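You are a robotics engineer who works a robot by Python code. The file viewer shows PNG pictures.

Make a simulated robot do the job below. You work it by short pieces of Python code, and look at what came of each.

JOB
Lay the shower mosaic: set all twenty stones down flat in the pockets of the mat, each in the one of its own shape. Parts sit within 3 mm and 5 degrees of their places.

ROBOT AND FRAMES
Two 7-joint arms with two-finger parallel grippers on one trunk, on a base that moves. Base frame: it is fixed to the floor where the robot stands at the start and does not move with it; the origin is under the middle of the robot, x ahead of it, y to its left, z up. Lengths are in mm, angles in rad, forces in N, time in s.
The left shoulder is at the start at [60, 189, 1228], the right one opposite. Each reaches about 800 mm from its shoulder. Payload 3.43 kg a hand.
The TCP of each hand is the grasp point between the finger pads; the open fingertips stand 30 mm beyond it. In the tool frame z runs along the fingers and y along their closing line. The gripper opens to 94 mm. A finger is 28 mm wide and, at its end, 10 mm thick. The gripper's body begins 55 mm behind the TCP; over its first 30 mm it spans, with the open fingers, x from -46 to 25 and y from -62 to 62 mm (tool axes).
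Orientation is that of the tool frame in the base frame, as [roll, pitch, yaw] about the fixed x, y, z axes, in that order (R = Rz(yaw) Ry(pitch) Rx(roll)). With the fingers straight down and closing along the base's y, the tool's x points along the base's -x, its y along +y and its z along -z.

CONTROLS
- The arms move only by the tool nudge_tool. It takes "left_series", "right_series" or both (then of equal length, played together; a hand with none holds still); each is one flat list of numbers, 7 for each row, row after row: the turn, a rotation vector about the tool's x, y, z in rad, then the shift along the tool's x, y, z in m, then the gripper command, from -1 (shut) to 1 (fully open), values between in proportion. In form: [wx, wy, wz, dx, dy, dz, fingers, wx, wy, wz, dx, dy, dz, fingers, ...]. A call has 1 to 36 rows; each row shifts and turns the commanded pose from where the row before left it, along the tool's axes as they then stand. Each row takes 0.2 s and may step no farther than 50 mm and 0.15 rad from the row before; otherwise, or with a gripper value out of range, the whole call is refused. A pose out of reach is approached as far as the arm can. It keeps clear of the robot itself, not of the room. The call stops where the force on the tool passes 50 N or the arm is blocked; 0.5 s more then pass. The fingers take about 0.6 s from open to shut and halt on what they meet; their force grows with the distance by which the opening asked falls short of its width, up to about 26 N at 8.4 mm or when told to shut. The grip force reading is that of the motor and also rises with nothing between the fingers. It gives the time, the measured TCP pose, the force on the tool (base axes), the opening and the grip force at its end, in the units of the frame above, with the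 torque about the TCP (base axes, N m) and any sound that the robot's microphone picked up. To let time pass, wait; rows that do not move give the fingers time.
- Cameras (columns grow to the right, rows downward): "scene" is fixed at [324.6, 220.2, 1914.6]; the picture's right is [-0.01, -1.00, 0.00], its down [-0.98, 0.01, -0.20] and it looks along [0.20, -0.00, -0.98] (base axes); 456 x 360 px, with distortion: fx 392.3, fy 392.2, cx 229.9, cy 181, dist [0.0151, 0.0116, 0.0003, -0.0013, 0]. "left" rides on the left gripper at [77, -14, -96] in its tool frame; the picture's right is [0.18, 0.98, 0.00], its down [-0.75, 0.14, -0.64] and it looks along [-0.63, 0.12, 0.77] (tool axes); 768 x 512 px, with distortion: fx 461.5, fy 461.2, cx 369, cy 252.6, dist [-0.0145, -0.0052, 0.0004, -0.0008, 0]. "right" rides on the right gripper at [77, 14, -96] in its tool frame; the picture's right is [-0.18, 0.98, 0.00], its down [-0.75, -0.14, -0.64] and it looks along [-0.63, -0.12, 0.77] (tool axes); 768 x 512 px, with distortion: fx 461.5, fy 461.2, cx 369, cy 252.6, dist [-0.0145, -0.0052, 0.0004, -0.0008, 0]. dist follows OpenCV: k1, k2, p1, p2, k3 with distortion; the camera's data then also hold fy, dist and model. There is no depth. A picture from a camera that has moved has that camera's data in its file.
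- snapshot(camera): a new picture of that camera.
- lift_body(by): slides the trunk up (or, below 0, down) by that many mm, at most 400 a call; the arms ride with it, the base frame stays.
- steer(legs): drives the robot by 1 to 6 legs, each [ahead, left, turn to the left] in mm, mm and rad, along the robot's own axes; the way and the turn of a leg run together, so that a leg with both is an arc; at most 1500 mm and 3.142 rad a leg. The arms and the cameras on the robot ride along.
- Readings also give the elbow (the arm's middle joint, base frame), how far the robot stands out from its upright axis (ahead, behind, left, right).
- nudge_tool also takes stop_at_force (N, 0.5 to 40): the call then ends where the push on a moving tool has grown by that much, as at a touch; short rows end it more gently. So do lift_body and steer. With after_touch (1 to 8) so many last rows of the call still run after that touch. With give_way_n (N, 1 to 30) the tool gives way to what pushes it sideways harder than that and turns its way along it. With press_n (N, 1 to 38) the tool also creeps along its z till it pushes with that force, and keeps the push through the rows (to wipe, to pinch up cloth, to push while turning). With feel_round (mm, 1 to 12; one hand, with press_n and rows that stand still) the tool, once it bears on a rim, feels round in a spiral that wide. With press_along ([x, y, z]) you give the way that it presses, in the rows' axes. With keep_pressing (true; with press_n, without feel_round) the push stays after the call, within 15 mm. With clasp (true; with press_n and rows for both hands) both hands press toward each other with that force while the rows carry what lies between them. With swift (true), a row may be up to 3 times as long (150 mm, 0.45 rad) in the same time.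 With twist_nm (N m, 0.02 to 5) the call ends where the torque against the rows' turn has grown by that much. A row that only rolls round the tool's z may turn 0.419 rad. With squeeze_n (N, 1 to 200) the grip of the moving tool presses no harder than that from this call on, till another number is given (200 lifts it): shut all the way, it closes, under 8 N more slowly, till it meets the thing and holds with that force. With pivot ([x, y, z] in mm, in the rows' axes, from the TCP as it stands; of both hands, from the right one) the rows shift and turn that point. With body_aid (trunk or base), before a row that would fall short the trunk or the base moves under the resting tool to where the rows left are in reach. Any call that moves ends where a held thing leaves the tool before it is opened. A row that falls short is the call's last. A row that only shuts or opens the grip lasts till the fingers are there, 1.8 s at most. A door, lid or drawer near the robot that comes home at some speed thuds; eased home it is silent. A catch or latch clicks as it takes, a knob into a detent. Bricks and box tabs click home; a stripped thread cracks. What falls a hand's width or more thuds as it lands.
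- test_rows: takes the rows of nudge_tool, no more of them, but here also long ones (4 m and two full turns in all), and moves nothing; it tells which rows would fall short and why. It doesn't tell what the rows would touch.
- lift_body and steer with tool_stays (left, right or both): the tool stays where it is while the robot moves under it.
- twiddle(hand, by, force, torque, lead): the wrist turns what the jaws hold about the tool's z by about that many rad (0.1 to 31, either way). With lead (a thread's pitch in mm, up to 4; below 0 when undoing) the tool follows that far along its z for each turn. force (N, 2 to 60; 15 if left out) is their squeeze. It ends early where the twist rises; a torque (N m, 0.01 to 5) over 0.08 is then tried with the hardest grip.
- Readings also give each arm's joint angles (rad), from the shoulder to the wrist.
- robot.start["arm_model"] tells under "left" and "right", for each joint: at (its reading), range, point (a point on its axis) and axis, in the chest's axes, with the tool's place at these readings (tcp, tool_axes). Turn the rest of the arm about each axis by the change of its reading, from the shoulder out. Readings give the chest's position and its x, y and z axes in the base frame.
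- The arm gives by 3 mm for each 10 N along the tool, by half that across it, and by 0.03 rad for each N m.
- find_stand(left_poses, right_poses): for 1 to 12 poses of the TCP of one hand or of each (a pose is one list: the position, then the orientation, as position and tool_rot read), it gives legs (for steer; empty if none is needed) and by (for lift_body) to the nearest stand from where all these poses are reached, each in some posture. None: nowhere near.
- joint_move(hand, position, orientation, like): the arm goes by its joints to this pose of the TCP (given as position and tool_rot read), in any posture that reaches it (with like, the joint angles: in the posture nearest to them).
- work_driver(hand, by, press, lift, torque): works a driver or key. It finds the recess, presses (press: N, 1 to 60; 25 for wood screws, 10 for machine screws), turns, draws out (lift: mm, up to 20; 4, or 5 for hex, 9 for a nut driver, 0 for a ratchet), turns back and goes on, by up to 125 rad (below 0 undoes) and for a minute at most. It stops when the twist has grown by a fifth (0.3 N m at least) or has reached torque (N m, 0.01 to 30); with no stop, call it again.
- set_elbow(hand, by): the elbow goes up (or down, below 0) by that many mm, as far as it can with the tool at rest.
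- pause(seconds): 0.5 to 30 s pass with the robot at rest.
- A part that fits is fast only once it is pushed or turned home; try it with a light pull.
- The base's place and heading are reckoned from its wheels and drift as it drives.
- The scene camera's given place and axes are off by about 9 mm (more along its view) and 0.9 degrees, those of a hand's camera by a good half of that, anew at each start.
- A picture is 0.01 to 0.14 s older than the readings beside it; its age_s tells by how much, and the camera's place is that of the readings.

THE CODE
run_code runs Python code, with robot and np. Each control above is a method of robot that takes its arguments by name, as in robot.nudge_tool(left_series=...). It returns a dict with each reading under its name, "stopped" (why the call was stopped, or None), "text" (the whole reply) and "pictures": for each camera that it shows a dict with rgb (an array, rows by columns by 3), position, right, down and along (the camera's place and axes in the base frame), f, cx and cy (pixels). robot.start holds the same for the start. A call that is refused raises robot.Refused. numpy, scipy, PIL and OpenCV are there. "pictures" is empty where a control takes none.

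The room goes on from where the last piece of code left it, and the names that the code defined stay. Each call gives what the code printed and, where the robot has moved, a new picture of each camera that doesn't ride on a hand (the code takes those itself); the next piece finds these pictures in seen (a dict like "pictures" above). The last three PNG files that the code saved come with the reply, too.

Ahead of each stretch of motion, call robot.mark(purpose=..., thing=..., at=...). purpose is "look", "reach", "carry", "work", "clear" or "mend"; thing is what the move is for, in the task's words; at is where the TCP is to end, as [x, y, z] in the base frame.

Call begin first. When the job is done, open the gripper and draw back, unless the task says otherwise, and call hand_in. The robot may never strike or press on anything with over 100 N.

Request:
begin()

```text
The code runs in /workdir/runs/start0.
time_s: 0.0
left_position: [321.9, 433.9, 1026.5]
left_tool_rot: [-3.139, -0.002, 3.141]
left_contact_force: [0.4, -0.3, 0.3]
left_wrist_torque: [-0.02, 0.04, -0.01]
left_gripper_width: 93.9
left_finger_force: 0.1
left_joint angles: [0.75, 0.37, 0.476, 1.805, 0.0, 0.49, -0.75]
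left_elbow: [206.1, 324.9, 1454.1]
right_position: [331.1, -113.3, 1036.8]
right_tool_rot: [-3.141, -0.002, 3.141]
right_contact_force: [0.0, 0.2, 0.7]
right_wrist_torque: [-0.01, 0.0, 0.01]
right_gripper_width: 94.1
right_finger_force: 0.0
right_joint angles: [-0.272, 0.22, 0.443, 2.147, 0.0, 0.33, 0.271]
right_elbow: [215.1, -148.1, 1485.6]
trunk travel left (down, up): [-800.0, 190.0]
robot x, y, heading: [-5.0, -0.6, 0.002]
stands out: [380.0, 230.0, 495.0, 268.0]
chest position: [1.2, 0.7, 1227.0]
chest axes: [[1.0, 0.0, -0.0011], [0.0, 1.0, -0.001], [0.0011, 0.001, 1.0]]
at 0 s; pictures: scene
```

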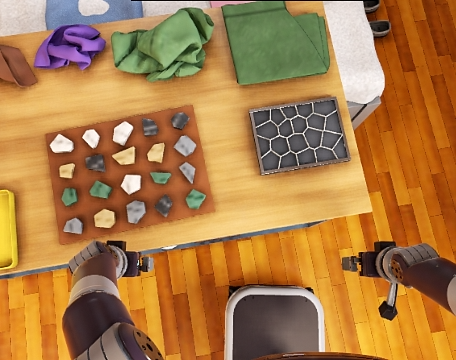

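```python
import cv2, json
from PIL import Image
print(robot.start.keys())
for k,v in robot.start.items():
    if k not in ('pictures','text'): print(k, v)
S={}
for c in ['scene','left','right']:
    r=robot.snapshot(camera=c)
    p=r['pictures'][c]; S[c]=p
    print(c,{k:v for k,v in p.items() if k!='rgb'})
im=Image.fromarray(S['scene']['rgb']); im.resize((1368,1080),Image.LANCZOS).save('scene.png')
Image.fromarray(S['left']['rgb']).save('l.png');Image.fromarray(S['right']['rgb']).save('r.png')
```

```text
dict_keys(['stopped', 'text', 'time_s', 'left_position', 'left_tool_rot', 'left_contact_force', 'left_wrist_torque', 'left_gripper_width', 'left_finger_force', 'left_joint angles', 'left_elbow', 'right_position', 'right_tool_rot', 'right_contact_force', 'right_wrist_torque', 'right_gripper_width', 'right_finger_force', 'right_joint angles', 'right_elbow', 'trunk travel left (down, up)', 'robot x, y, heading', 'stands out', 'chest position', 'chest axes', 'pictures', 'arm_model'])
stopped None
time_s 0.0
left_position [321.9, 433.9, 1026.5]
left_tool_rot [-3.139, -0.002, 3.141]
left_contact_force [0.4, -0.3, 0.3]
left_wrist_torque [-0.02, 0.04, -0.01]
left_gripper_width 93.9
left_finger_force 0.1
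left_joint angles [0.75, 0.37, 0.476, 1.805, 0.0, 0.49, -0.75]
left_elbow [206.1, 324.9, 1454.1]
right_position [331.1, -113.3, 1036.8]
right_tool_rot [-3.141, -0.002, 3.141]
right_contact_force [0.0, 0.2, 0.7]
right_wrist_torque [-0.01, 0.0, 0.01]
right_gripper_width 94.1
right_finger_force 0.0
right_joint angles [-0.272, 0.22, 0.443, 2.147, 0.0, 0.33, 0.271]
right_elbow [215.1, -148.1, 1485.6]
trunk travel left (down, up) [-800.0, 190.0]
robot x, y, heading [-5.0, -0.6, 0.002]
stands out [380.0, 230.0, 495.0, 268.0]
chest position [1.2, 0.7, 1227.0]
chest axes [[1.0, 0.0, -0.0011], [0.0, 1.0, -0.001], [0.0011, 0.001, 1.0]]
arm_model {'left': {'at': [0.74997, 0.36949, 0.47682, 1.80432, -0.00017, 0.49096, -0.74997], 'range': [[-2.25147, 2.25147], [-0.31416, 2.70526], [-0.45379, 1.65806], [0.03491, 2.56563], [-2.86234, 2.86234], [-2.00713, 0.95993], [-3.00197, 3.00197]], 'point': [[58.7, 187.8, -99.4], [58.6, 187.7, 0.6], [100.4, 226.6, 148.8], [204.1, 323.2, 228.3], [256.4, 371.9, 168.4], [320.1, 431.2, 6.3], [320.1, 431.3, -63.7]], 'axis': [[-0.0011, -0.001, 1.0], [-0.6816, 0.7317, -0.0001], [-0.6816, 0.7317, -0.0001], [-0.6816, 0.7317, -0.0001], [-0.346, -0.3222, 0.8812], [-0.6815, 0.7318, 0.0], [-0.0011, -0.001, 1.0]], 'slides': [False, False, False, False, False, False, False], 'tcp': [320.3, 431.4, -198.7], 'tool_axes': [[-1.0, 0.0, -0.0011], [0.0, 1.0, 0.001], [0.0011, 0.001, -1.0]]}, 'right': {'at': [-0.2714, 0.22044, 0.44366, 2.1471, -0.00017, 0.33057, 0.2714], 'range': [[-2.25147, 2.25147], [-0.31416, 2.70526], [-0.45379, 1.65806], [0.03491, 2.56563], [-2.86234, 2.86234], [-2.00713, 0.95993], [-3.00197, 3.00197]], 'point': [[58.7, -189.9, -99.7], [58.6, -190.0, 0.3], [91.9, -180.8, 155.3], [212.4, -147.4, 259.1], [271.1, -131.0, 188.5], [328.8, -114.8, 14.6], [328.9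, -114.8, -55.4]], 'axis': [[0.0011, 0.001, -1.0], [-0.2681, 0.9634, 0.0006], [-0.2681, 0.9634, 0.0006], [-0.2681, 0.9634, 0.0006], [0.3137, 0.0879, -0.9455], [-0.2682, 0.9634, 0.0006], [0.0011, 0.0009, -1.0]], 'slides': [False, False, False, False, False, False, False], 'tcp': [329.0, -114.7, -190.4], 'tool_axes': [[-1.0, -0.0002, -0.0011], [-0.0002, 1.0, 0.0009], [0.0011, 0.0009, -1.0]]}}
scene {'position': array([ 324.6,  220.2, 1914.6]), 'right': array([-0.006, -1.   ,  0.   ]), 'down': array([-0.9802,  0.0058, -0.1979]), 'along': array([ 0.1979, -0.0012, -0.9802]), 'f': 392.3, 'cx': 229.9, 'cy': 181.0, 'fy': 392.2, 'dist': array([ 0.0151,  0.0116,  0.0003, -0.0013,  0.    ]), 'model': 'radial', 'age_s': 0.08}
left {'position': array([ 247.9,  418.7, 1125.7]), 'right': array([-0.1845,  0.9828, -0.0014]), 'down': array([0.7533, 0.1423, 0.6421]), 'along': array([ 0.6313,  0.1174, -0.7666]), 'f': 461.5, 'cx': 369.0, 'cy': 252.6, 'fy': 461.2, 'dist': array([-0.0145, -0.0052,  0.0004, -0.0008,  0.    ]), 'model': 'radial', 'age_s': 0.024}
right {'position': array([ 254.2,  -97.4, 1131.9]), 'right': array([ 0.1845,  0.9828, -0.0011]), 'down': array([ 0.7545, -0.1409,  0.6411]), 'along': array([ 0.6299, -0.1191, -0.7675]), 'f': 461.5, 'cx': 369.0, 'cy': 252.6, 'fy': 461.2, 'dist': array([-0.0145, -0.0052,  0.0004, -0.0008,  0.    ]), 'model': 'radial', 'age_s': 0.034}
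at 0 s; pictures: scene.png, l.png, r.png
```

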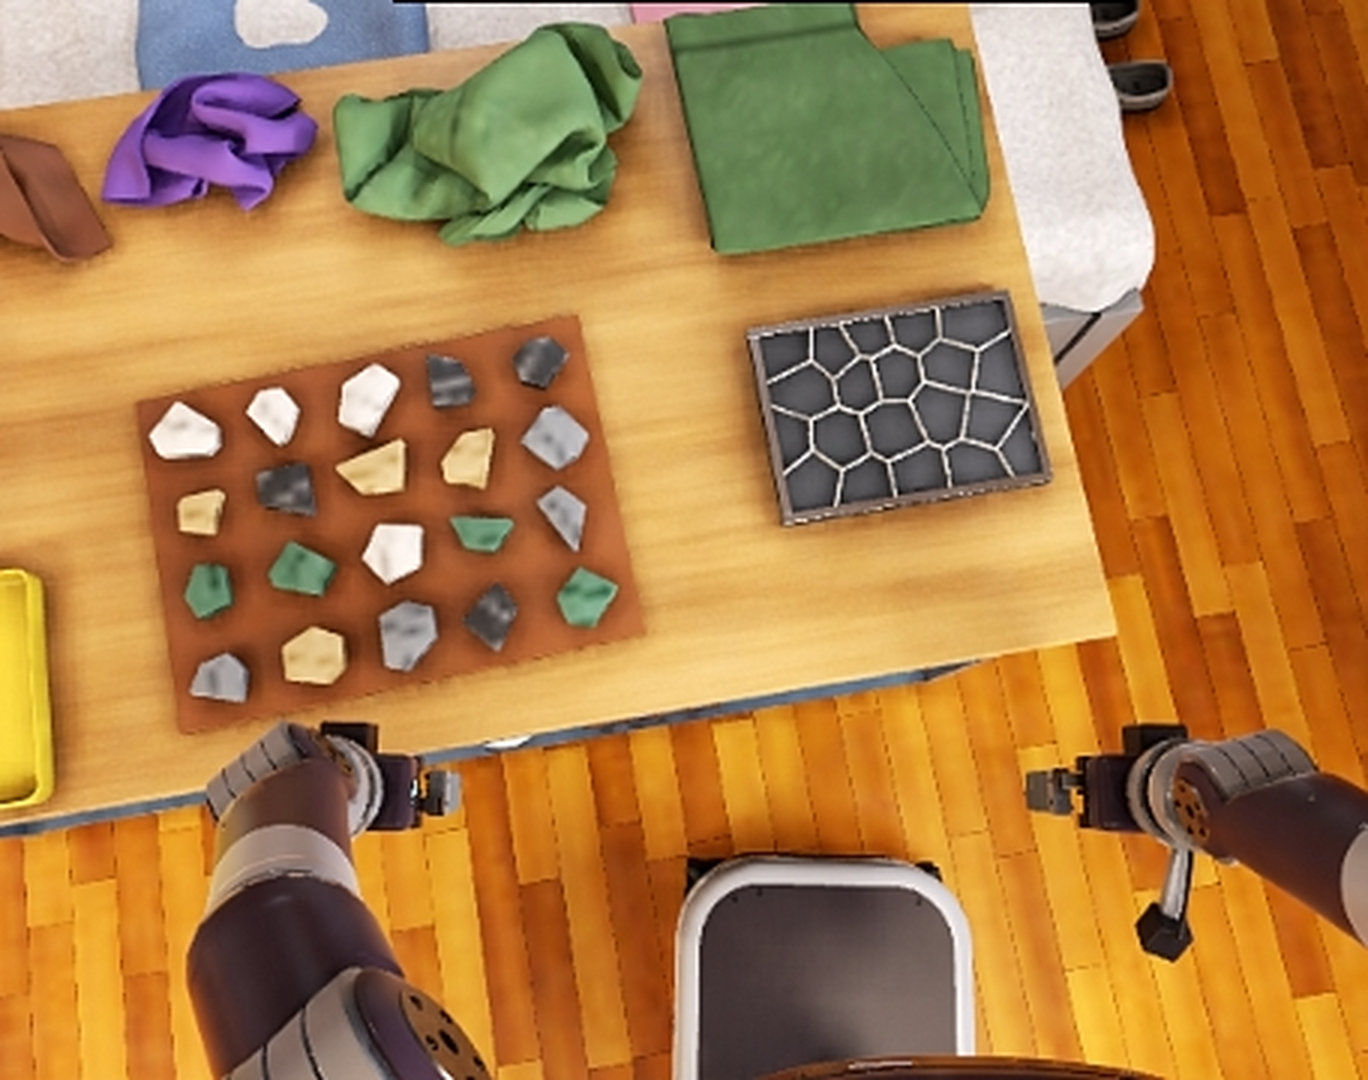

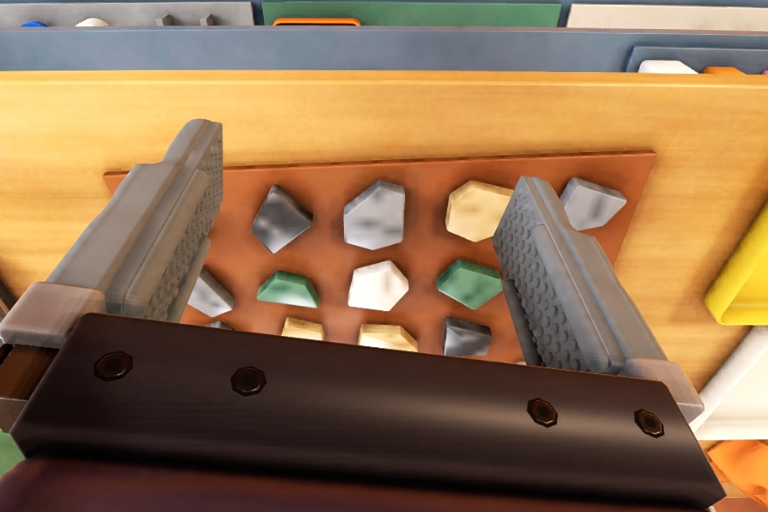

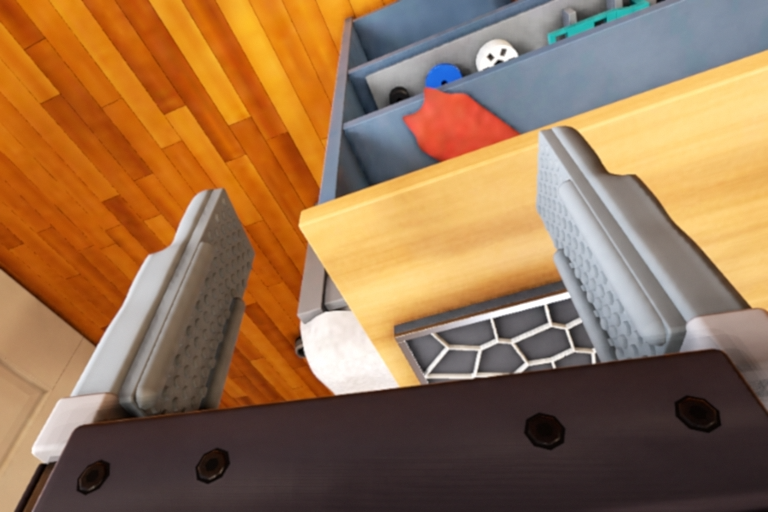

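```python
def ray(p,uv):
    uv=np.atleast_2d(np.array(uv,float))
    K=np.array([[p['f'],0,p['cx']],[0,p['fy'],p['cy']],[0,0,1]])
    n=cv2.undistortPoints(uv.reshape(-1,1,2),K,np.array(p['dist'],float)).reshape(-1,2)
    d=n[:,:1]*np.array(p['right'])+n[:,1:]*np.array(p['down'])+np.array(p['along'])
    return d/np.linalg.norm(d,axis=1,keepdims=True)
def onz(p,uv,z):
    d=ray(p,uv);o=np.array(p['position'])
    return o+d*((z-o[2])/d[:,2:3])
def proj(p,P):
    P=np.atleast_2d(np.array(P,float))-np.array(p['position'])
    R=np.array([p['right'],p['down'],p['along']])
    c=P@np.linalg.inv(R)
    x=c[:,0]/c[:,2];y=c[:,1]/c[:,2]
    k1,k2,p1,p2,k3=p['dist'];r2=x*x+y*y
    q=1+k1*r2+k2*r2*r2+k3*r2**3
    xd=x*q+2*p1*x*y+p2*(r2+2*x*x);yd=y*q+p1*(r2+2*y*y)+2*p2*x*y
    return np.c_[p['f']*xd+p['cx'],p['fy']*yd+p['cy']]
def tri(obs):
    A=np.zeros((3,3));b=np.zeros(3)
    for p,uv in obs:
        d=ray(p,uv)[0];M=np.eye(3)-np.outer(d,d);A+=M;b+=M@np.array(p['position'])
    X=np.linalg.solve(A,b)
    return X,[np.round(proj(p,X)[0]-uv,1) for p,uv in obs]
def crop(p,x0,y0,x1,y1,s,name):
    rgb=p['rgb'] if isinstance(p,dict) else p
    im=cv2.resize(rgb[y0:y1,x0:x1],None,fx=s,fy=s,interpolation=cv2.INTER_CUBIC)
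    Image.fromarray(im).save(name)
sc=S['scene']
def s3(x,y): return ((x+.5)/3-.5,(y+.5)/3-.5)
print(tri([(sc,s3(647,634)),(S['left'],(104,173))]))
print(tri([(sc,s3(180,733)),(S['left'],(656,151))]))
print(tri([(sc,s3(1115,634)),(S['right'],(301,212))]))
print(tri([(sc,s3(1053,481)),(S['right'],(395,336))]))
print(tri([(sc,s3(394,552)),(S['left'],(378,287))]))
crop(sc,235,85,365,185,10,'a.png');crop(sc,35,95,225,250,7,'b.png');crop(S['left'],180,140,660,370,3,'c.png')
```

```text
(array([457.47639657, 258.16068316, 825.71241156]), [array([0.6, 0.7]), array([2.8, 2.7])])
(array([380.0016216 , 702.67414079, 767.24721451]), [array([ 2.5, -2. ]), array([10.9, -3.6])])
(array([ 459.49474984, -187.17507003,  812.81188165]), [array([ 2.7, -0.4]), array([ 8. , -3.7])])
(array([ 602.96422116, -131.09208409,  835.90219182]), [array([ 2.5, -0.7]), array([ 6.3, -3.5])])
(array([537.80372826, 489.44379421, 823.89261884]), [array([3.2, 0.3]), array([9. , 3.4])])
at 0 s; pictures: a.png, b.png, c.png
```

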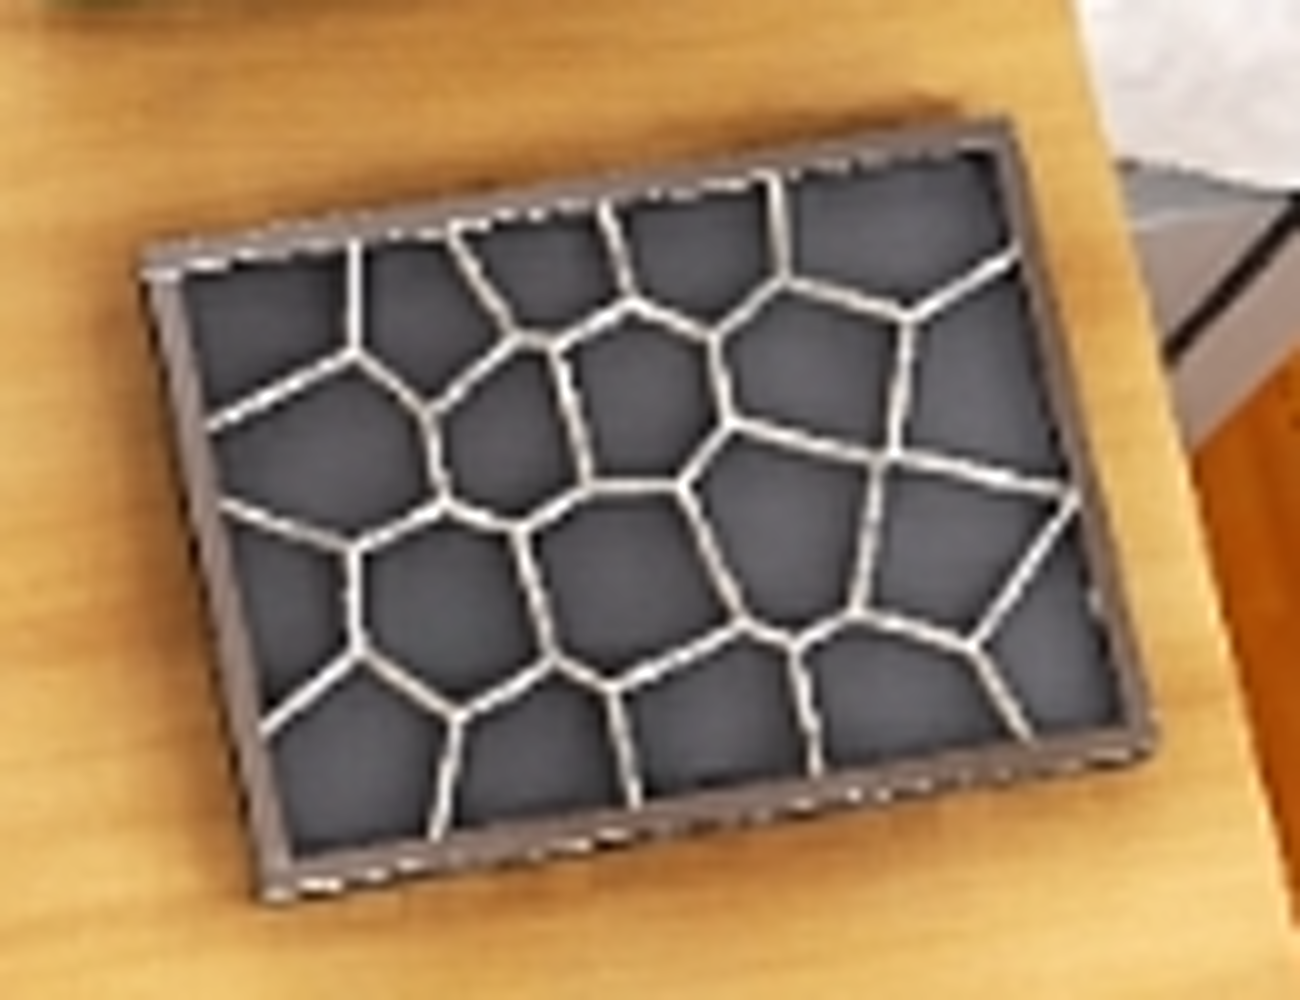

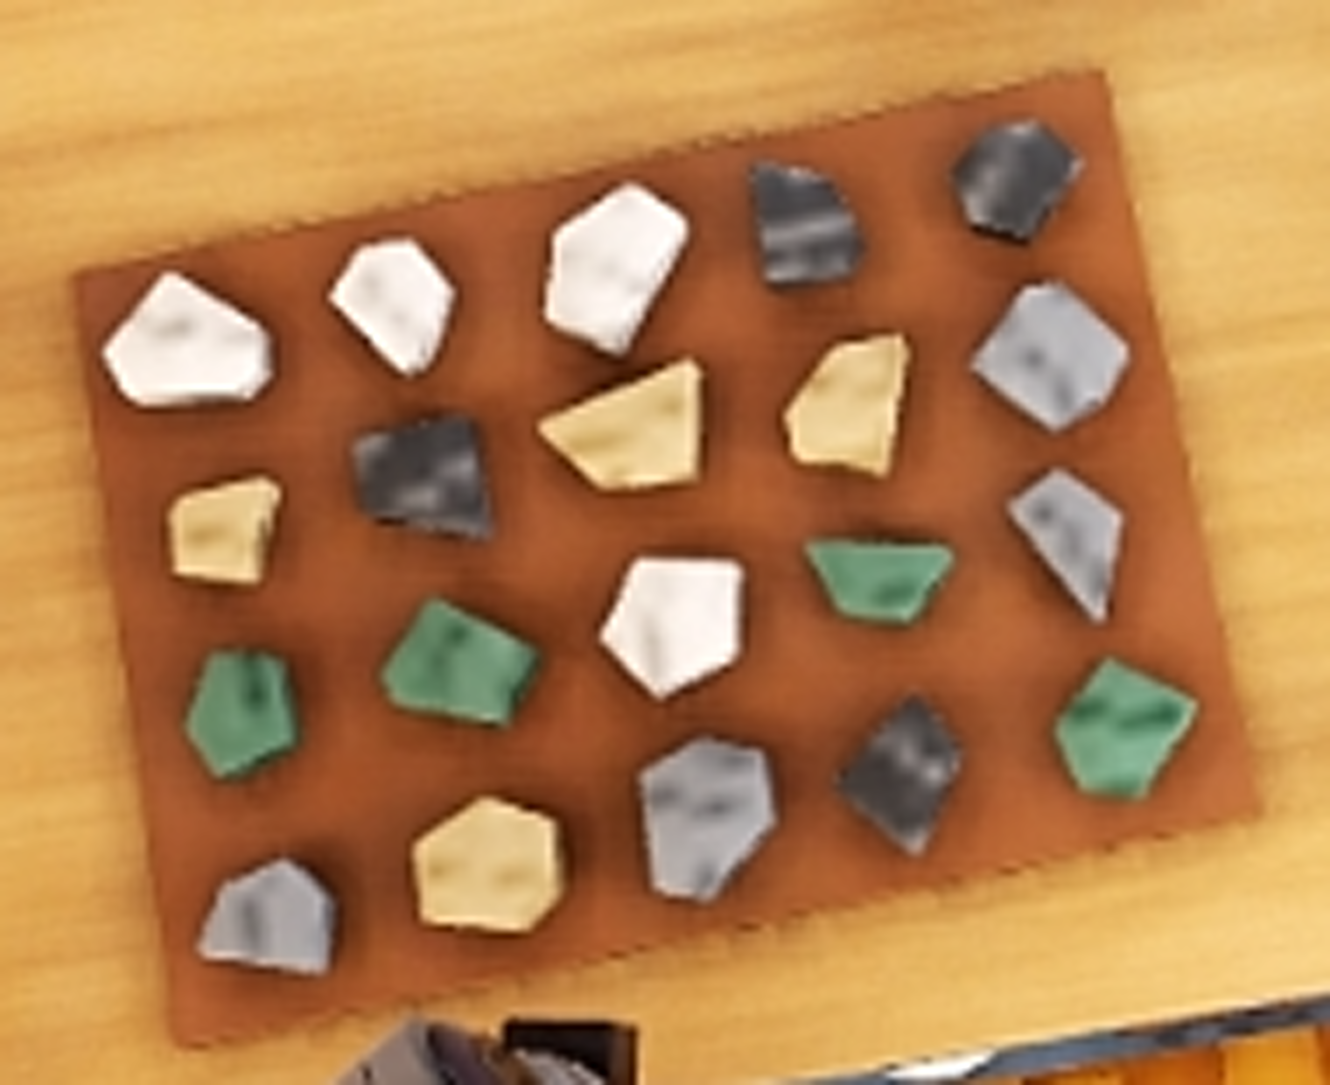

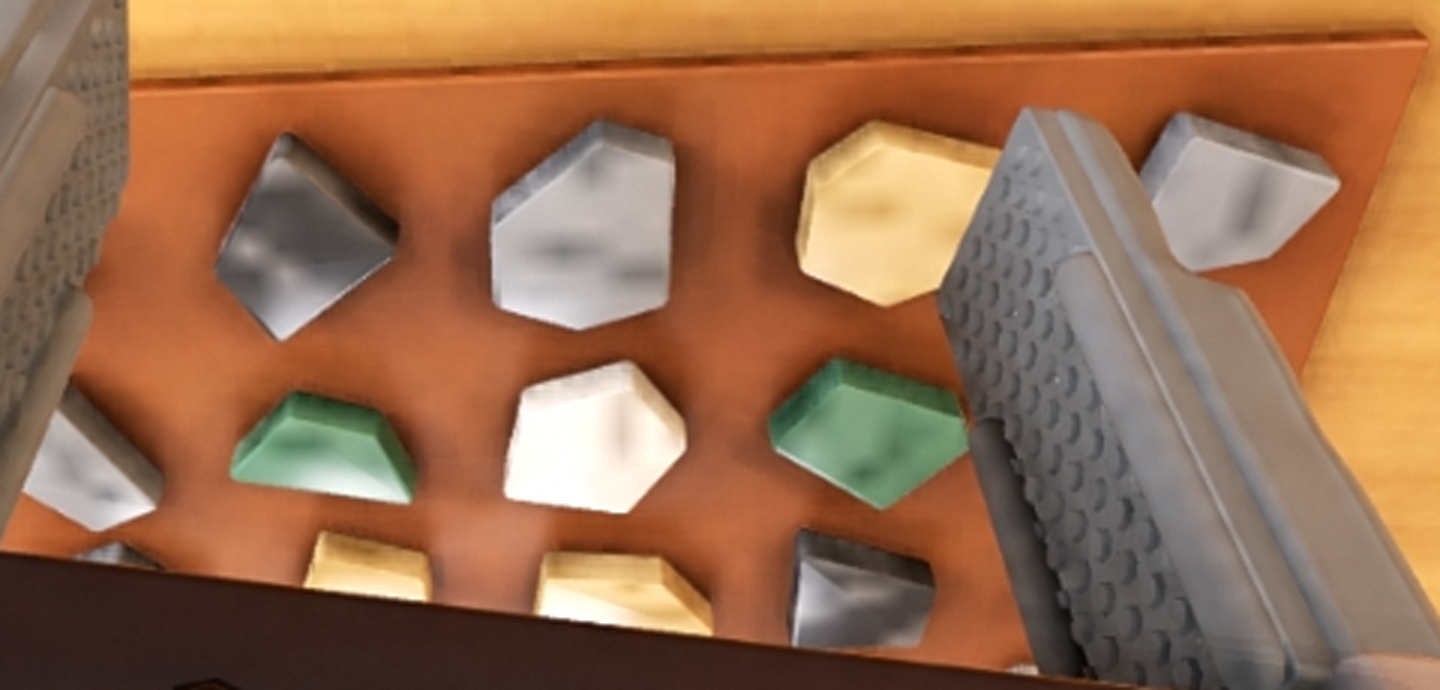

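```python
from scipy.spatial.transform import Rotation as Rot
from scipy.optimize import least_squares
np.set_printoptions(precision=2,suppress=True,linewidth=160)
def s7(x,y): return (35+(x+.5)/7-.5,95+(y+.5)/7-.5)
def s10(x,y): return (235+(x+.5)/10-.5,85+(y+.5)/10-.5)
st7=[(190,345),(393,303),(613,265),(805,228),(1015,178),(222,530),(425,475),(635,432),(850,405),(1050,355),(243,712),(460,665),(677,622),(880,578),(1070,535),(272,920),(488,865),(705,815),(902,775),(1123,728)]
SP=onz(sc,[s7(*a) for a in st7],835)
print(SP)
print('mat',onz(sc,[s10(*a) for a in [(140,245),(1015,115),(1160,755),(262,905)]],835))
print('edge',onz(sc,[s3(1115,634),s3(0,822),s3(600,720)],820))
print('cab',onz(sc,[s3(930,680),s3(600,742),s3(0,838)],0))
print('edge L',onz(S['left'],[(0,75),(384,75),(760,80)],820),onz(S['right'],[(301,212),(760,55)],820))
print('cab R',onz(S['right'],[(348,18)],0))
print('base',onz(sc,[s3(820,857),s3(676,1000),s3(973,1000)],250))
AM=robot.start['arm_model']
def fk(hand,q):
    m=AM[hand];R=np.eye(3);t=np.zeros(3)
    pts=[]
    for i in range(7):
        a=np.array(m['axis'][i]);a/=np.linalg.norm(a);p=np.array(m['point'][i])
        pts.append(R@p+t)
        Ri=Rot.from_rotvec(a*(q[i]-m['at'][i])).as_matrix()
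        t=t+R@(p-Ri@p);R=R@Ri
    return R@np.array(m['tcp'])+t,R@np.array(m['tool_axes']).T,pts
for q2 in [0.3,0.8,1.2,1.5]:
  for q4 in [0.035,0.3,0.6]:
    q=[0,q2,0,q4,0,0,0]
    P,R,pts=fk('left',q);print(q2,q4,pts[5]-pts[1],np.linalg.norm(pts[5]-pts[1]),R[:,2])
```

```text
[[653.51 697.23 835.  ]
 [671.01 616.3  835.  ]
 [686.87 527.53 835.  ]
 [702.44 449.47 835.  ]
 [723.72 363.5  835.  ]
 [576.13 678.5  835.  ]
 [598.46 598.89 835.  ]
 [615.96 515.29 835.  ]
 [626.83 428.67 835.  ]
 [647.53 347.8  835.  ]
 [502.02 664.57 835.  ]
 [520.39 580.22 835.  ]
 [537.31 494.9  835.  ]
 [554.81 414.42 835.  ]
 [572.08 338.49 835.  ]
 [419.68 647.07 835.  ]
 [440.54 564.48 835.  ]
 [459.66 480.45 835.  ]
 [475.03 403.38 835.  ]
 [493.29 316.23 835.  ]]
mat [[ 756.24  163.2   835.  ]
 [ 794.94  -94.09  835.  ]
 [ 601.18 -123.79  835.  ]
 [ 559.15  131.88  835.  ]]
edge [[ 457.57 -176.77  820.  ]
 [ 294.8   839.84  820.  ]
 [ 380.81  303.28  820.  ]]
cab [[ 483.87 -168.9     0.  ]
 [ 388.    365.16    0.  ]
 [ 248.11 1301.19    0.  ]]
edge L [[394.16 197.75 820.  ]
 [348.64 447.2  820.  ]
 [303.51 694.05 820.  ]] [[ 457.24 -192.63  820.  ]
 [ 390.8   138.37  820.  ]]
cab R [[ 498.02 -192.29    0.  ]]
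base [[ 222.78   43.71  250.  ]
 [  39.76  241.16  250.  ]
 [  37.66 -155.25  250.  ]]
0.3 0.035 [182.46  -0.59 560.3 ] 589.2623117832325 [ 0.33 -0.    0.94]
0.3 0.3 [250.44  -0.56 536.35] 591.9330518152802 [ 0.56 -0.    0.83]
0.3 0.6 [316.72  -0.52 488.89] 582.5167712231768 [ 0.78 -0.    0.62]
0.8 0.035 [428.75  -0.44 404.23] 589.2623117832322 [ 0.74 -0.    0.67]
0.8 0.3 [476.92  -0.39 350.62] 591.9330518152802 [ 0.89 -0.    0.45]
0.8 0.6 [512.34  -0.33 277.19] 582.5167712231768 [ 0.99 -0.    0.17]
1.2 0.035 [552.32  -0.26 205.36] 589.2623117832325 [ 0.94 -0.    0.33]
1.2 0.3 [575.81  -0.2  137.22] 591.9330518152802 [ 1.   -0.    0.07]
1.2 0.6 [579.84  -0.12  55.8 ] 582.5167712231766 [ 0.97  0.   -0.23]
1.5 0.035 [588.34  -0.1   32.97] 589.2623117832323 [ 1.   -0.    0.04]
1.5 0.3 [590.64  -0.04 -39.07] 591.93305181528 [ 0.97  0.   -0.23]
1.5 0.6 [ 570.43    0.04 -118.05] 582.5167712231766 [ 0.86  0.   -0.5 ]
at 0 s; pictures: none, as the robot has not moved
```

```python
from scipy.optimize import linear_sum_assignment
V0=dict(TL=(182,275),TR=(1000,150),BR=(1120,725),BL=(292,862),T1=(356,243),T2=(455,228),T3=(605,205),T4=(772,178),L1=(207,430),L2=(222,500),L3=(262,732),B1=(437,838),B2=(637,805),B3=(818,775),B4=(1030,740),R1=(1018,252),R2=(1075,492),
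a=(356,355),b=(430,412),c=(518,340),d=(556,345),e=(632,302),f=(715,335),g=(785,283),h=(908,318),i=(730,425),j=(895,457),j2=(878,457),k=(685,485),l=(588,487),m=(520,527),n=(445,503),o=(355,548),p=(357,652),q=(457,715),r=(552,658),s=(615,690),t=(745,622),u=(797,645),v=(858,610),w=(975,645))
PK=[x.split(',') for x in """TL,T1,a,L1 T1,T2,c,b,a T2,T3,e,d,c T3,T4,g,f,e T4,TR,R1,h,g L1,a,b,n,o,L2 b,c,d,l,m,n d,e,f,i,k,l f,g,h,j,j2,i h,R1,R2,j L2,o,p,L3 o,n,m,r,q,p m,l,k,t,s,r k,i,j2,v,u,t j2,j,R2,w,v L3,p,q,B1,BL q,r,s,B2,B1 s,t,u,B3,B2 u,v,w,B4,B3 w,R2,BR,B4""".split()]
ST0=[[(172,270),(262,322),(274,352),(268,385),(240,403),(135,407),(103,352)],
[(368,242),(415,237),(457,295),(432,362),(410,378),(328,297)],
[(628,181),(688,215),(685,240),(622,358),(545,315),(550,245)],
[(752,160),(820,168),(865,240),(848,285),(765,287)],
[(1030,118),(1083,162),(1025,242),(972,228),(950,178),(985,130)],
[(183,497),(268,475),(282,487),(260,586),(172,575),(168,515)],
[(352,437),(475,412),(492,540),(360,512)],
[(538,430),(697,356),(700,483),(600,492)],
[(840,343),(908,333),(886,478),(792,460),(783,415)],
[(1025,288),(1062,280),(1130,352),(1100,403),(1055,433),(972,368)],
[(222,650),(280,652),(300,742),(222,780),(185,725)],
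[(435,598),(540,652),(505,725),(395,705),(382,675)],
[(638,556),(742,560),(742,648),(660,700),(598,635)],
[(805,540),(957,547),(912,624),(842,617)],
[(1057,466),(1125,515),(1102,624),(1008,512)],
[(232,878),(290,857),(337,898),(326,976),(195,955)],
[(485,795),(555,815),(566,885),(528,933),(422,922),(413,850)],
[(702,736),(768,750),(777,818),(708,903),(652,888),(640,778)],
[(915,692),(963,757),(917,857),(837,778)],
[(1110,657),(1198,705),(1140,800),(1080,792),(1055,732)]]
def area(P): 
    x,y=P[:,0],P[:,1];return .5*np.sum(x*np.roll(y,-1)-y*np.roll(x,-1))
def ccw(P): 
    P=np.array(P,float);return P if area(P)>0 else P[::-1].copy()
def cen(P):
    x,y=P[:,0],P[:,1];c=x*np.roll(y,-1)-y*np.roll(x,-1)
    return np.array([np.sum((x+np.roll(x,-1))*c),np.sum((y+np.roll(y,-1))*c)])/(3*c.sum())
def clip(P,n,d):
    out=[]
    for a,b in zip(P,np.roll(P,-1,0)):
        da,db=a@n-d,b@n-d
        if da<=0: out.append(a)
        if da*db<0: out.append(a+(b-a)*da/(da-db))
    return np.array(out)
def normals(P):
    e=np.roll(P,-1,0)-P;n=np.c_[e[:,1],-e[:,0]];return n/np.linalg.norm(n,axis=1,keepdims=True)
def inset(P,g):
    P=ccw(P);N=normals(P);c=P.mean(0);Q=c+np.array([[-200,-200],[200,-200],[200,200],[-200,200.]])
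    g=np.ones(len(P))*g
    for a,n,gg in zip(P,N,g): Q=clip(Q,n,a@n-gg)
    return Q
def R2(a): return np.array([[np.cos(a),-np.sin(a)],[np.sin(a),np.cos(a)]])
AN=np.radians(np.arange(360));DIRS=np.c_[np.cos(AN),np.sin(AN)]
def supp(P): return ((P-cen(P))@DIRS.T).max(0)
def match(stones,pockets):
    C=np.zeros((len(stones),len(pockets)));A=C.copy()
    for i,s in enumerate(stones):
        hs=supp(s)
        for j,p in enumerate(pockets):
            hp=supp(p)
            e=[np.sqrt(np.mean((np.roll(hs,k)-hp)**2)) for k in range(360)]
            C[i,j]=min(e);A[i,j]=np.argmin(e)
    return C,A
stones0=[ccw(onz(sc,[s7(*a) for a in s],835)[:,:2]) for s in ST0]
Vs={k:onz(sc,[s10(*v)],835)[0,:2] for k,v in V0.items()}
pock0=[ccw([Vs[k] for k in p]) for p in PK]
for g in [1,1.5,2,2.5,3]:
    C,A=match(stones0,[inset(p,g) for p in pock0]);r,c=linear_sum_assignment(C);print(g,C[r,c].mean(),c)
C,A=match(stones0,[inset(p,2) for p in pock0]);r,c=linear_sum_assignment(C)
th=np.radians(9.5);nn=np.array([np.cos(th),np.sin(th)]);tt=np.array([-nn[1],nn[0]])
for i,j in zip(r,c):
    a=cen(stones0[i])-[0,8];b=cen(pock0[j])-[0,10]
    print(i,j,'%.2f'%C[i,j],'next %.2f'%np.delete(C[i],j).min(),(A[i,j]+180)%360-180,'stone u,v %d %d'%(a@nn-420,a@tt),'pocket %d %d'%(b@nn-420,b@tt))
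```

```text
1 1.3082117104661841 [13  6  4 16  7  2 14  9 18 12  1 17 15 10 19  3 11  5  0  8]
1.5 1.4834574506888194 [13  6  4 16  7  2 14  9 18 12  1 17 15 10 19  3 11  5  0  8]
2 1.8522953742455361 [13  6  4 16  7  2 14  9 18 12  1 17 15 10 19  3 11  5  0  8]
2.5 2.362519853820282 [13  6  4 16  7  2 14  9 18 12  1 17 15 10 19  3 11  5  0  8]
3 2.9300914596546557 [13  6  4 16  7  2 14  9 18 12  1 17 15 10 19  3 11  5  0  8]
0 13 3.06 next 3.51 -69.0 stone u,v 336 571 pocket 234 -141
1 6 3.27 next 1.86 145.0 stone u,v 342 487 pocket 274 -68
2 4 2.18 next 3.87 120.0 stone u,v 342 398 pocket 318 -191
3 16 2.16 next 2.42 93.0 stone u,v 346 320 pocket 181 -57
4 7 0.69 next 1.65 -137.0 stone u,v 352 231 pocket 280 -108
5 2 3.05 next 1.91 107.0 stone u,v 258 565 pocket 322 -90
6 14 2.36 next 3.61 67.0 stone u,v 267 483 pocket 221 -186
7 9 1.85 next 4.15 -106.0 stone u,v 270 397 pocket 267 -205
8 18 2.35 next 2.48 -73.0 stone u,v 266 311 pocket 180 -161
9 12 1.11 next 2.85 149.0 stone u,v 274 227 pocket 227 -92
10 1 1.10 next 1.96 14.0 stone u,v 183 564 pocket 316 -51
11 17 1.21 next 2.14 -143.0 stone u,v 186 478 pocket 182 -110
12 15 2.59 next 2.61 -169.0 stone u,v 191 391 pocket 187 -7
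13 10 0.92 next 3.23 101.0 stone u,v 194 309 pocket 236 3
14 19 1.71 next 2.70 150.0 stone u,v 198 230 pocket 189 -208
15 3 2.31 next 1.89 -161.0 stone u,v 99 560 pocket 321 -134
16 11 1.83 next 1.89 107.0 stone u,v 105 475 pocket 228 -41
17 5 1.84 next 3.03 -72.0 stone u,v 111 389 pocket 278 -16
18 0 0.59 next 2.71 -40.0 stone u,v 114 310 pocket 320 -6
19 8 0.88 next 1.99 -72.0 stone u,v 116 223 pocket 279 -159
at 0 s; pictures: none, as the robot has not moved
```

```python
r=robot.snapshot(camera='left');print(r['text']);print(r.keys())
p=r['pictures']['left'];print({k:v for k,v in p.items() if k!='rgb'})
crop(S['right'],385,270,610,400,6,'a.png');crop(S['scene'],205,200,400,360,6,'b.png');crop(S['left'],0,0,768,400,2,'c.png')
```

```text
taken
dict_keys(['stopped', 'text', 'taken', 'pictures'])
{'position': array([ 247.9,  418.7, 1125.7]), 'right': array([-0.18,  0.98, -0.  ]), 'down': array([0.75, 0.14, 0.64]), 'along': array([ 0.63,  0.12, -0.77]), 'f': 461.5, 'cx': 369.0, 'cy': 252.6, 'fy': 461.2, 'dist': array([-0.01, -0.01,  0.  , -0.  ,  0.  ]), 'model': 'radial', 'age_s': 0.024}
at 0 s; pictures: a.png, b.png, c.png
```

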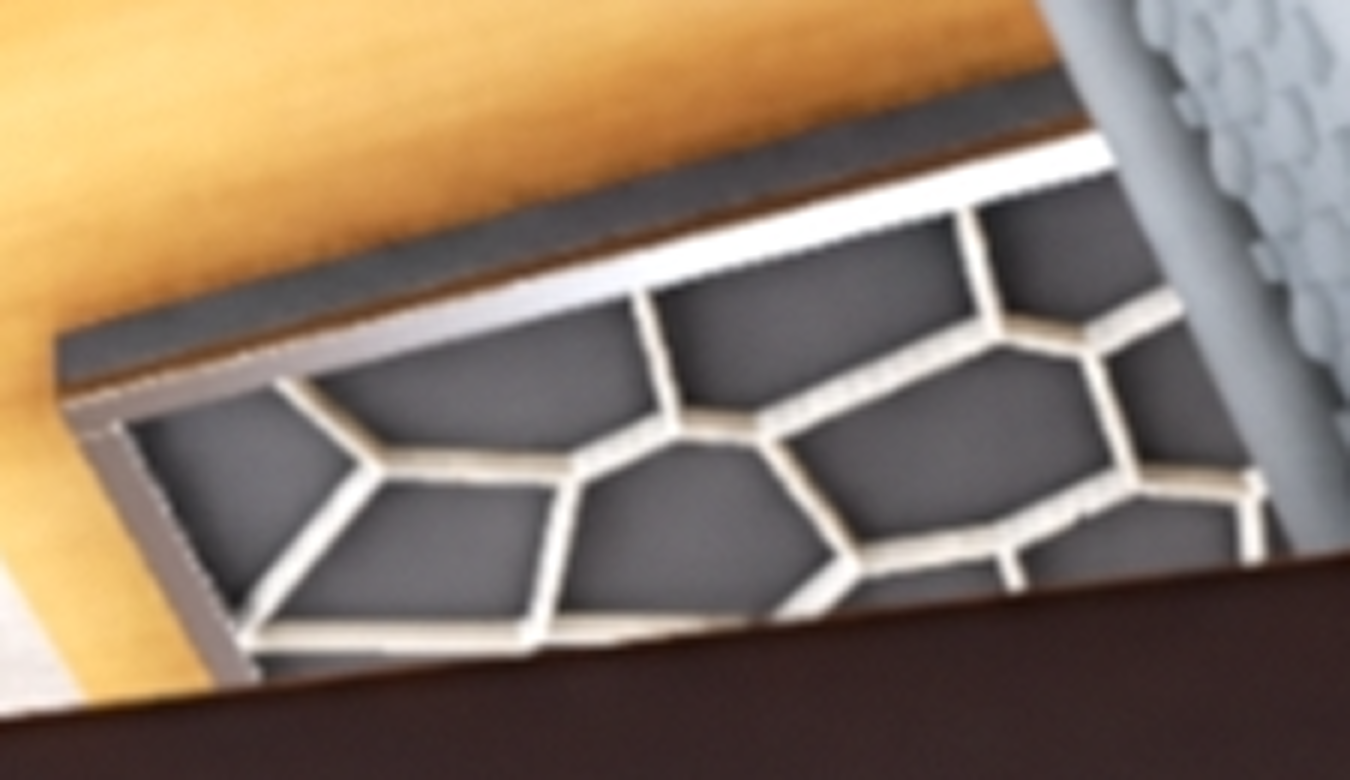

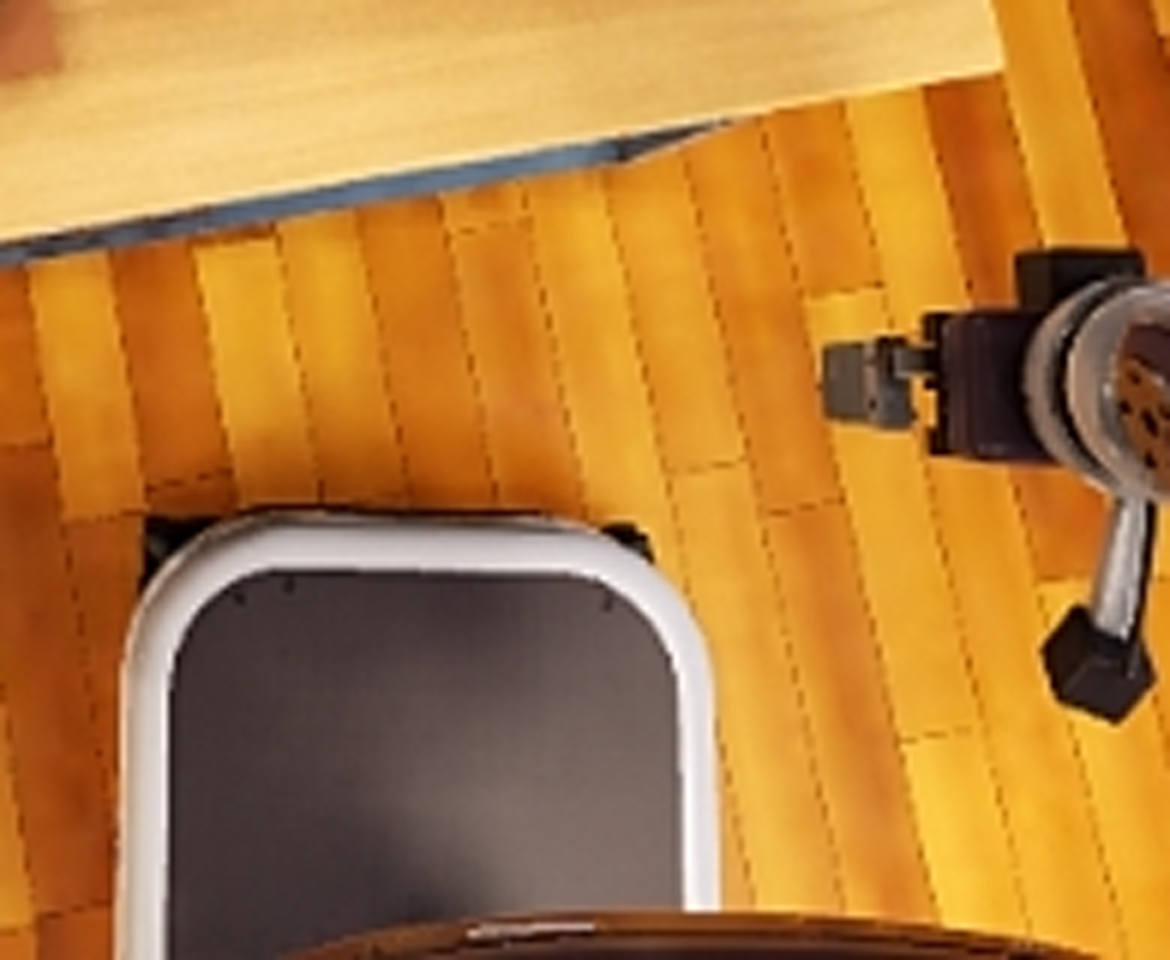

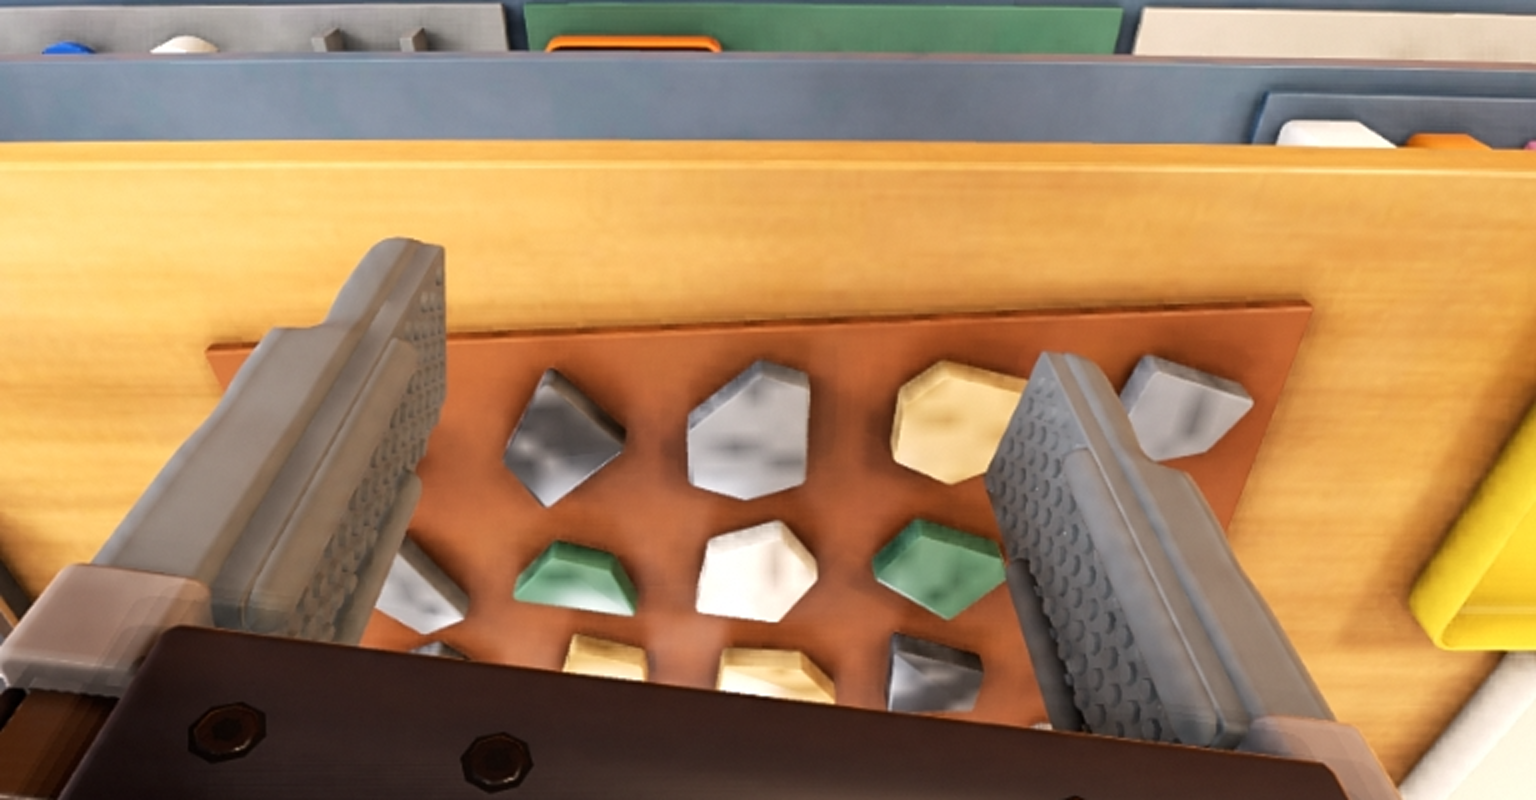

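```python
def RD(yaw): return Rot.from_euler('z',yaw).as_matrix()@np.diag([-1.,1,-1])
def ik(P,R,q0=None):
    m=AM['left'];lo,hi=np.array(m['range']).T
    if q0 is None:
        a=np.arctan2(P[1]-188,P[0]-59);q0=np.array([a,.8,.4,1.3,0,.6,0])
    def f(q):
        p,r,_=fk('left',q);return np.r_[p-P,300*Rot.from_matrix(r@R.T).as_rotvec()]
    s=least_squares(f,np.clip(q0,lo+1e-3,hi-1e-3),bounds=(lo,hi));return s.x,np.linalg.norm(s.fun)
for z in [855,900,950,1000]:
    print(z,[(d,round(ik(np.array([59+d,188,z-1227.]),RD(0))[1],1)) for d in [170,200,540,550,555,560,565,570]])
# fingertip corners in tool frame
def camT(p,P,R):
    q=dict(p);q['position']=R.T@(p['position']-P)
    for k in ['right','down','along']: q[k]=R.T@p[k]
    return q
Rl=Rot.from_euler('xyz',robot.start['left_tool_rot']).as_matrix()
ct=camT(S['left'],np.array(robot.start['left_position']),Rl);print(ct['position'],ct['right'],ct['down'],ct['along'])
ct['position']=np.array([77,-14,-96.])
for uv,y in [((222,123),-47),((221,205),-47),((521,177),47),((493,238),47)]:
    d=ray(ct,uv)[0];print(ct['position']+d*(y-ct['position'][1])/d[1])
crop(S['left'],140,100,280,260,7,'a.png');crop(S['left'],470,160,610,320,7,'b.png')
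```

```text
855 [(170, np.float64(0.0)), (200, np.float64(0.0)), (540, np.float64(0.0)), (550, np.float64(0.0)), (555, np.float64(0.0)), (560, np.float64(0.1)), (565, np.float64(3.6)), (570, np.float64(7.2))]
900 [(170, np.float64(0.0)), (200, np.float64(0.0)), (540, np.float64(0.0)), (550, np.float64(0.0)), (555, np.float64(0.0)), (560, np.float64(0.0)), (565, np.float64(1.7)), (570, np.float64(5.1))]
950 [(170, np.float64(0.0)), (200, np.float64(0.0)), (540, np.float64(0.0)), (550, np.float64(0.0)), (555, np.float64(0.0)), (560, np.float64(1.3)), (565, np.float64(4.5)), (570, np.float64(7.6))]
1000 [(170, np.float64(0.1)), (200, np.float64(0.3)), (540, np.float64(0.0)), (550, np.float64(2.8)), (555, np.float64(5.7)), (560, np.float64(8.6)), (565, np.float64(11.6)), (570, np.float64(14.5))]
[ 74.19 -15.5  -99.01] [ 0.19  0.98 -0.  ] [-0.75  0.14 -0.64] [-0.63  0.12  0.77]
[  9.21 -47.    37.71]
[-19.42 -47.    34.54]
[12.12 47.   30.09]
[-12.8   47.    30.12]
at 0 s; pictures: a.png, b.png
```

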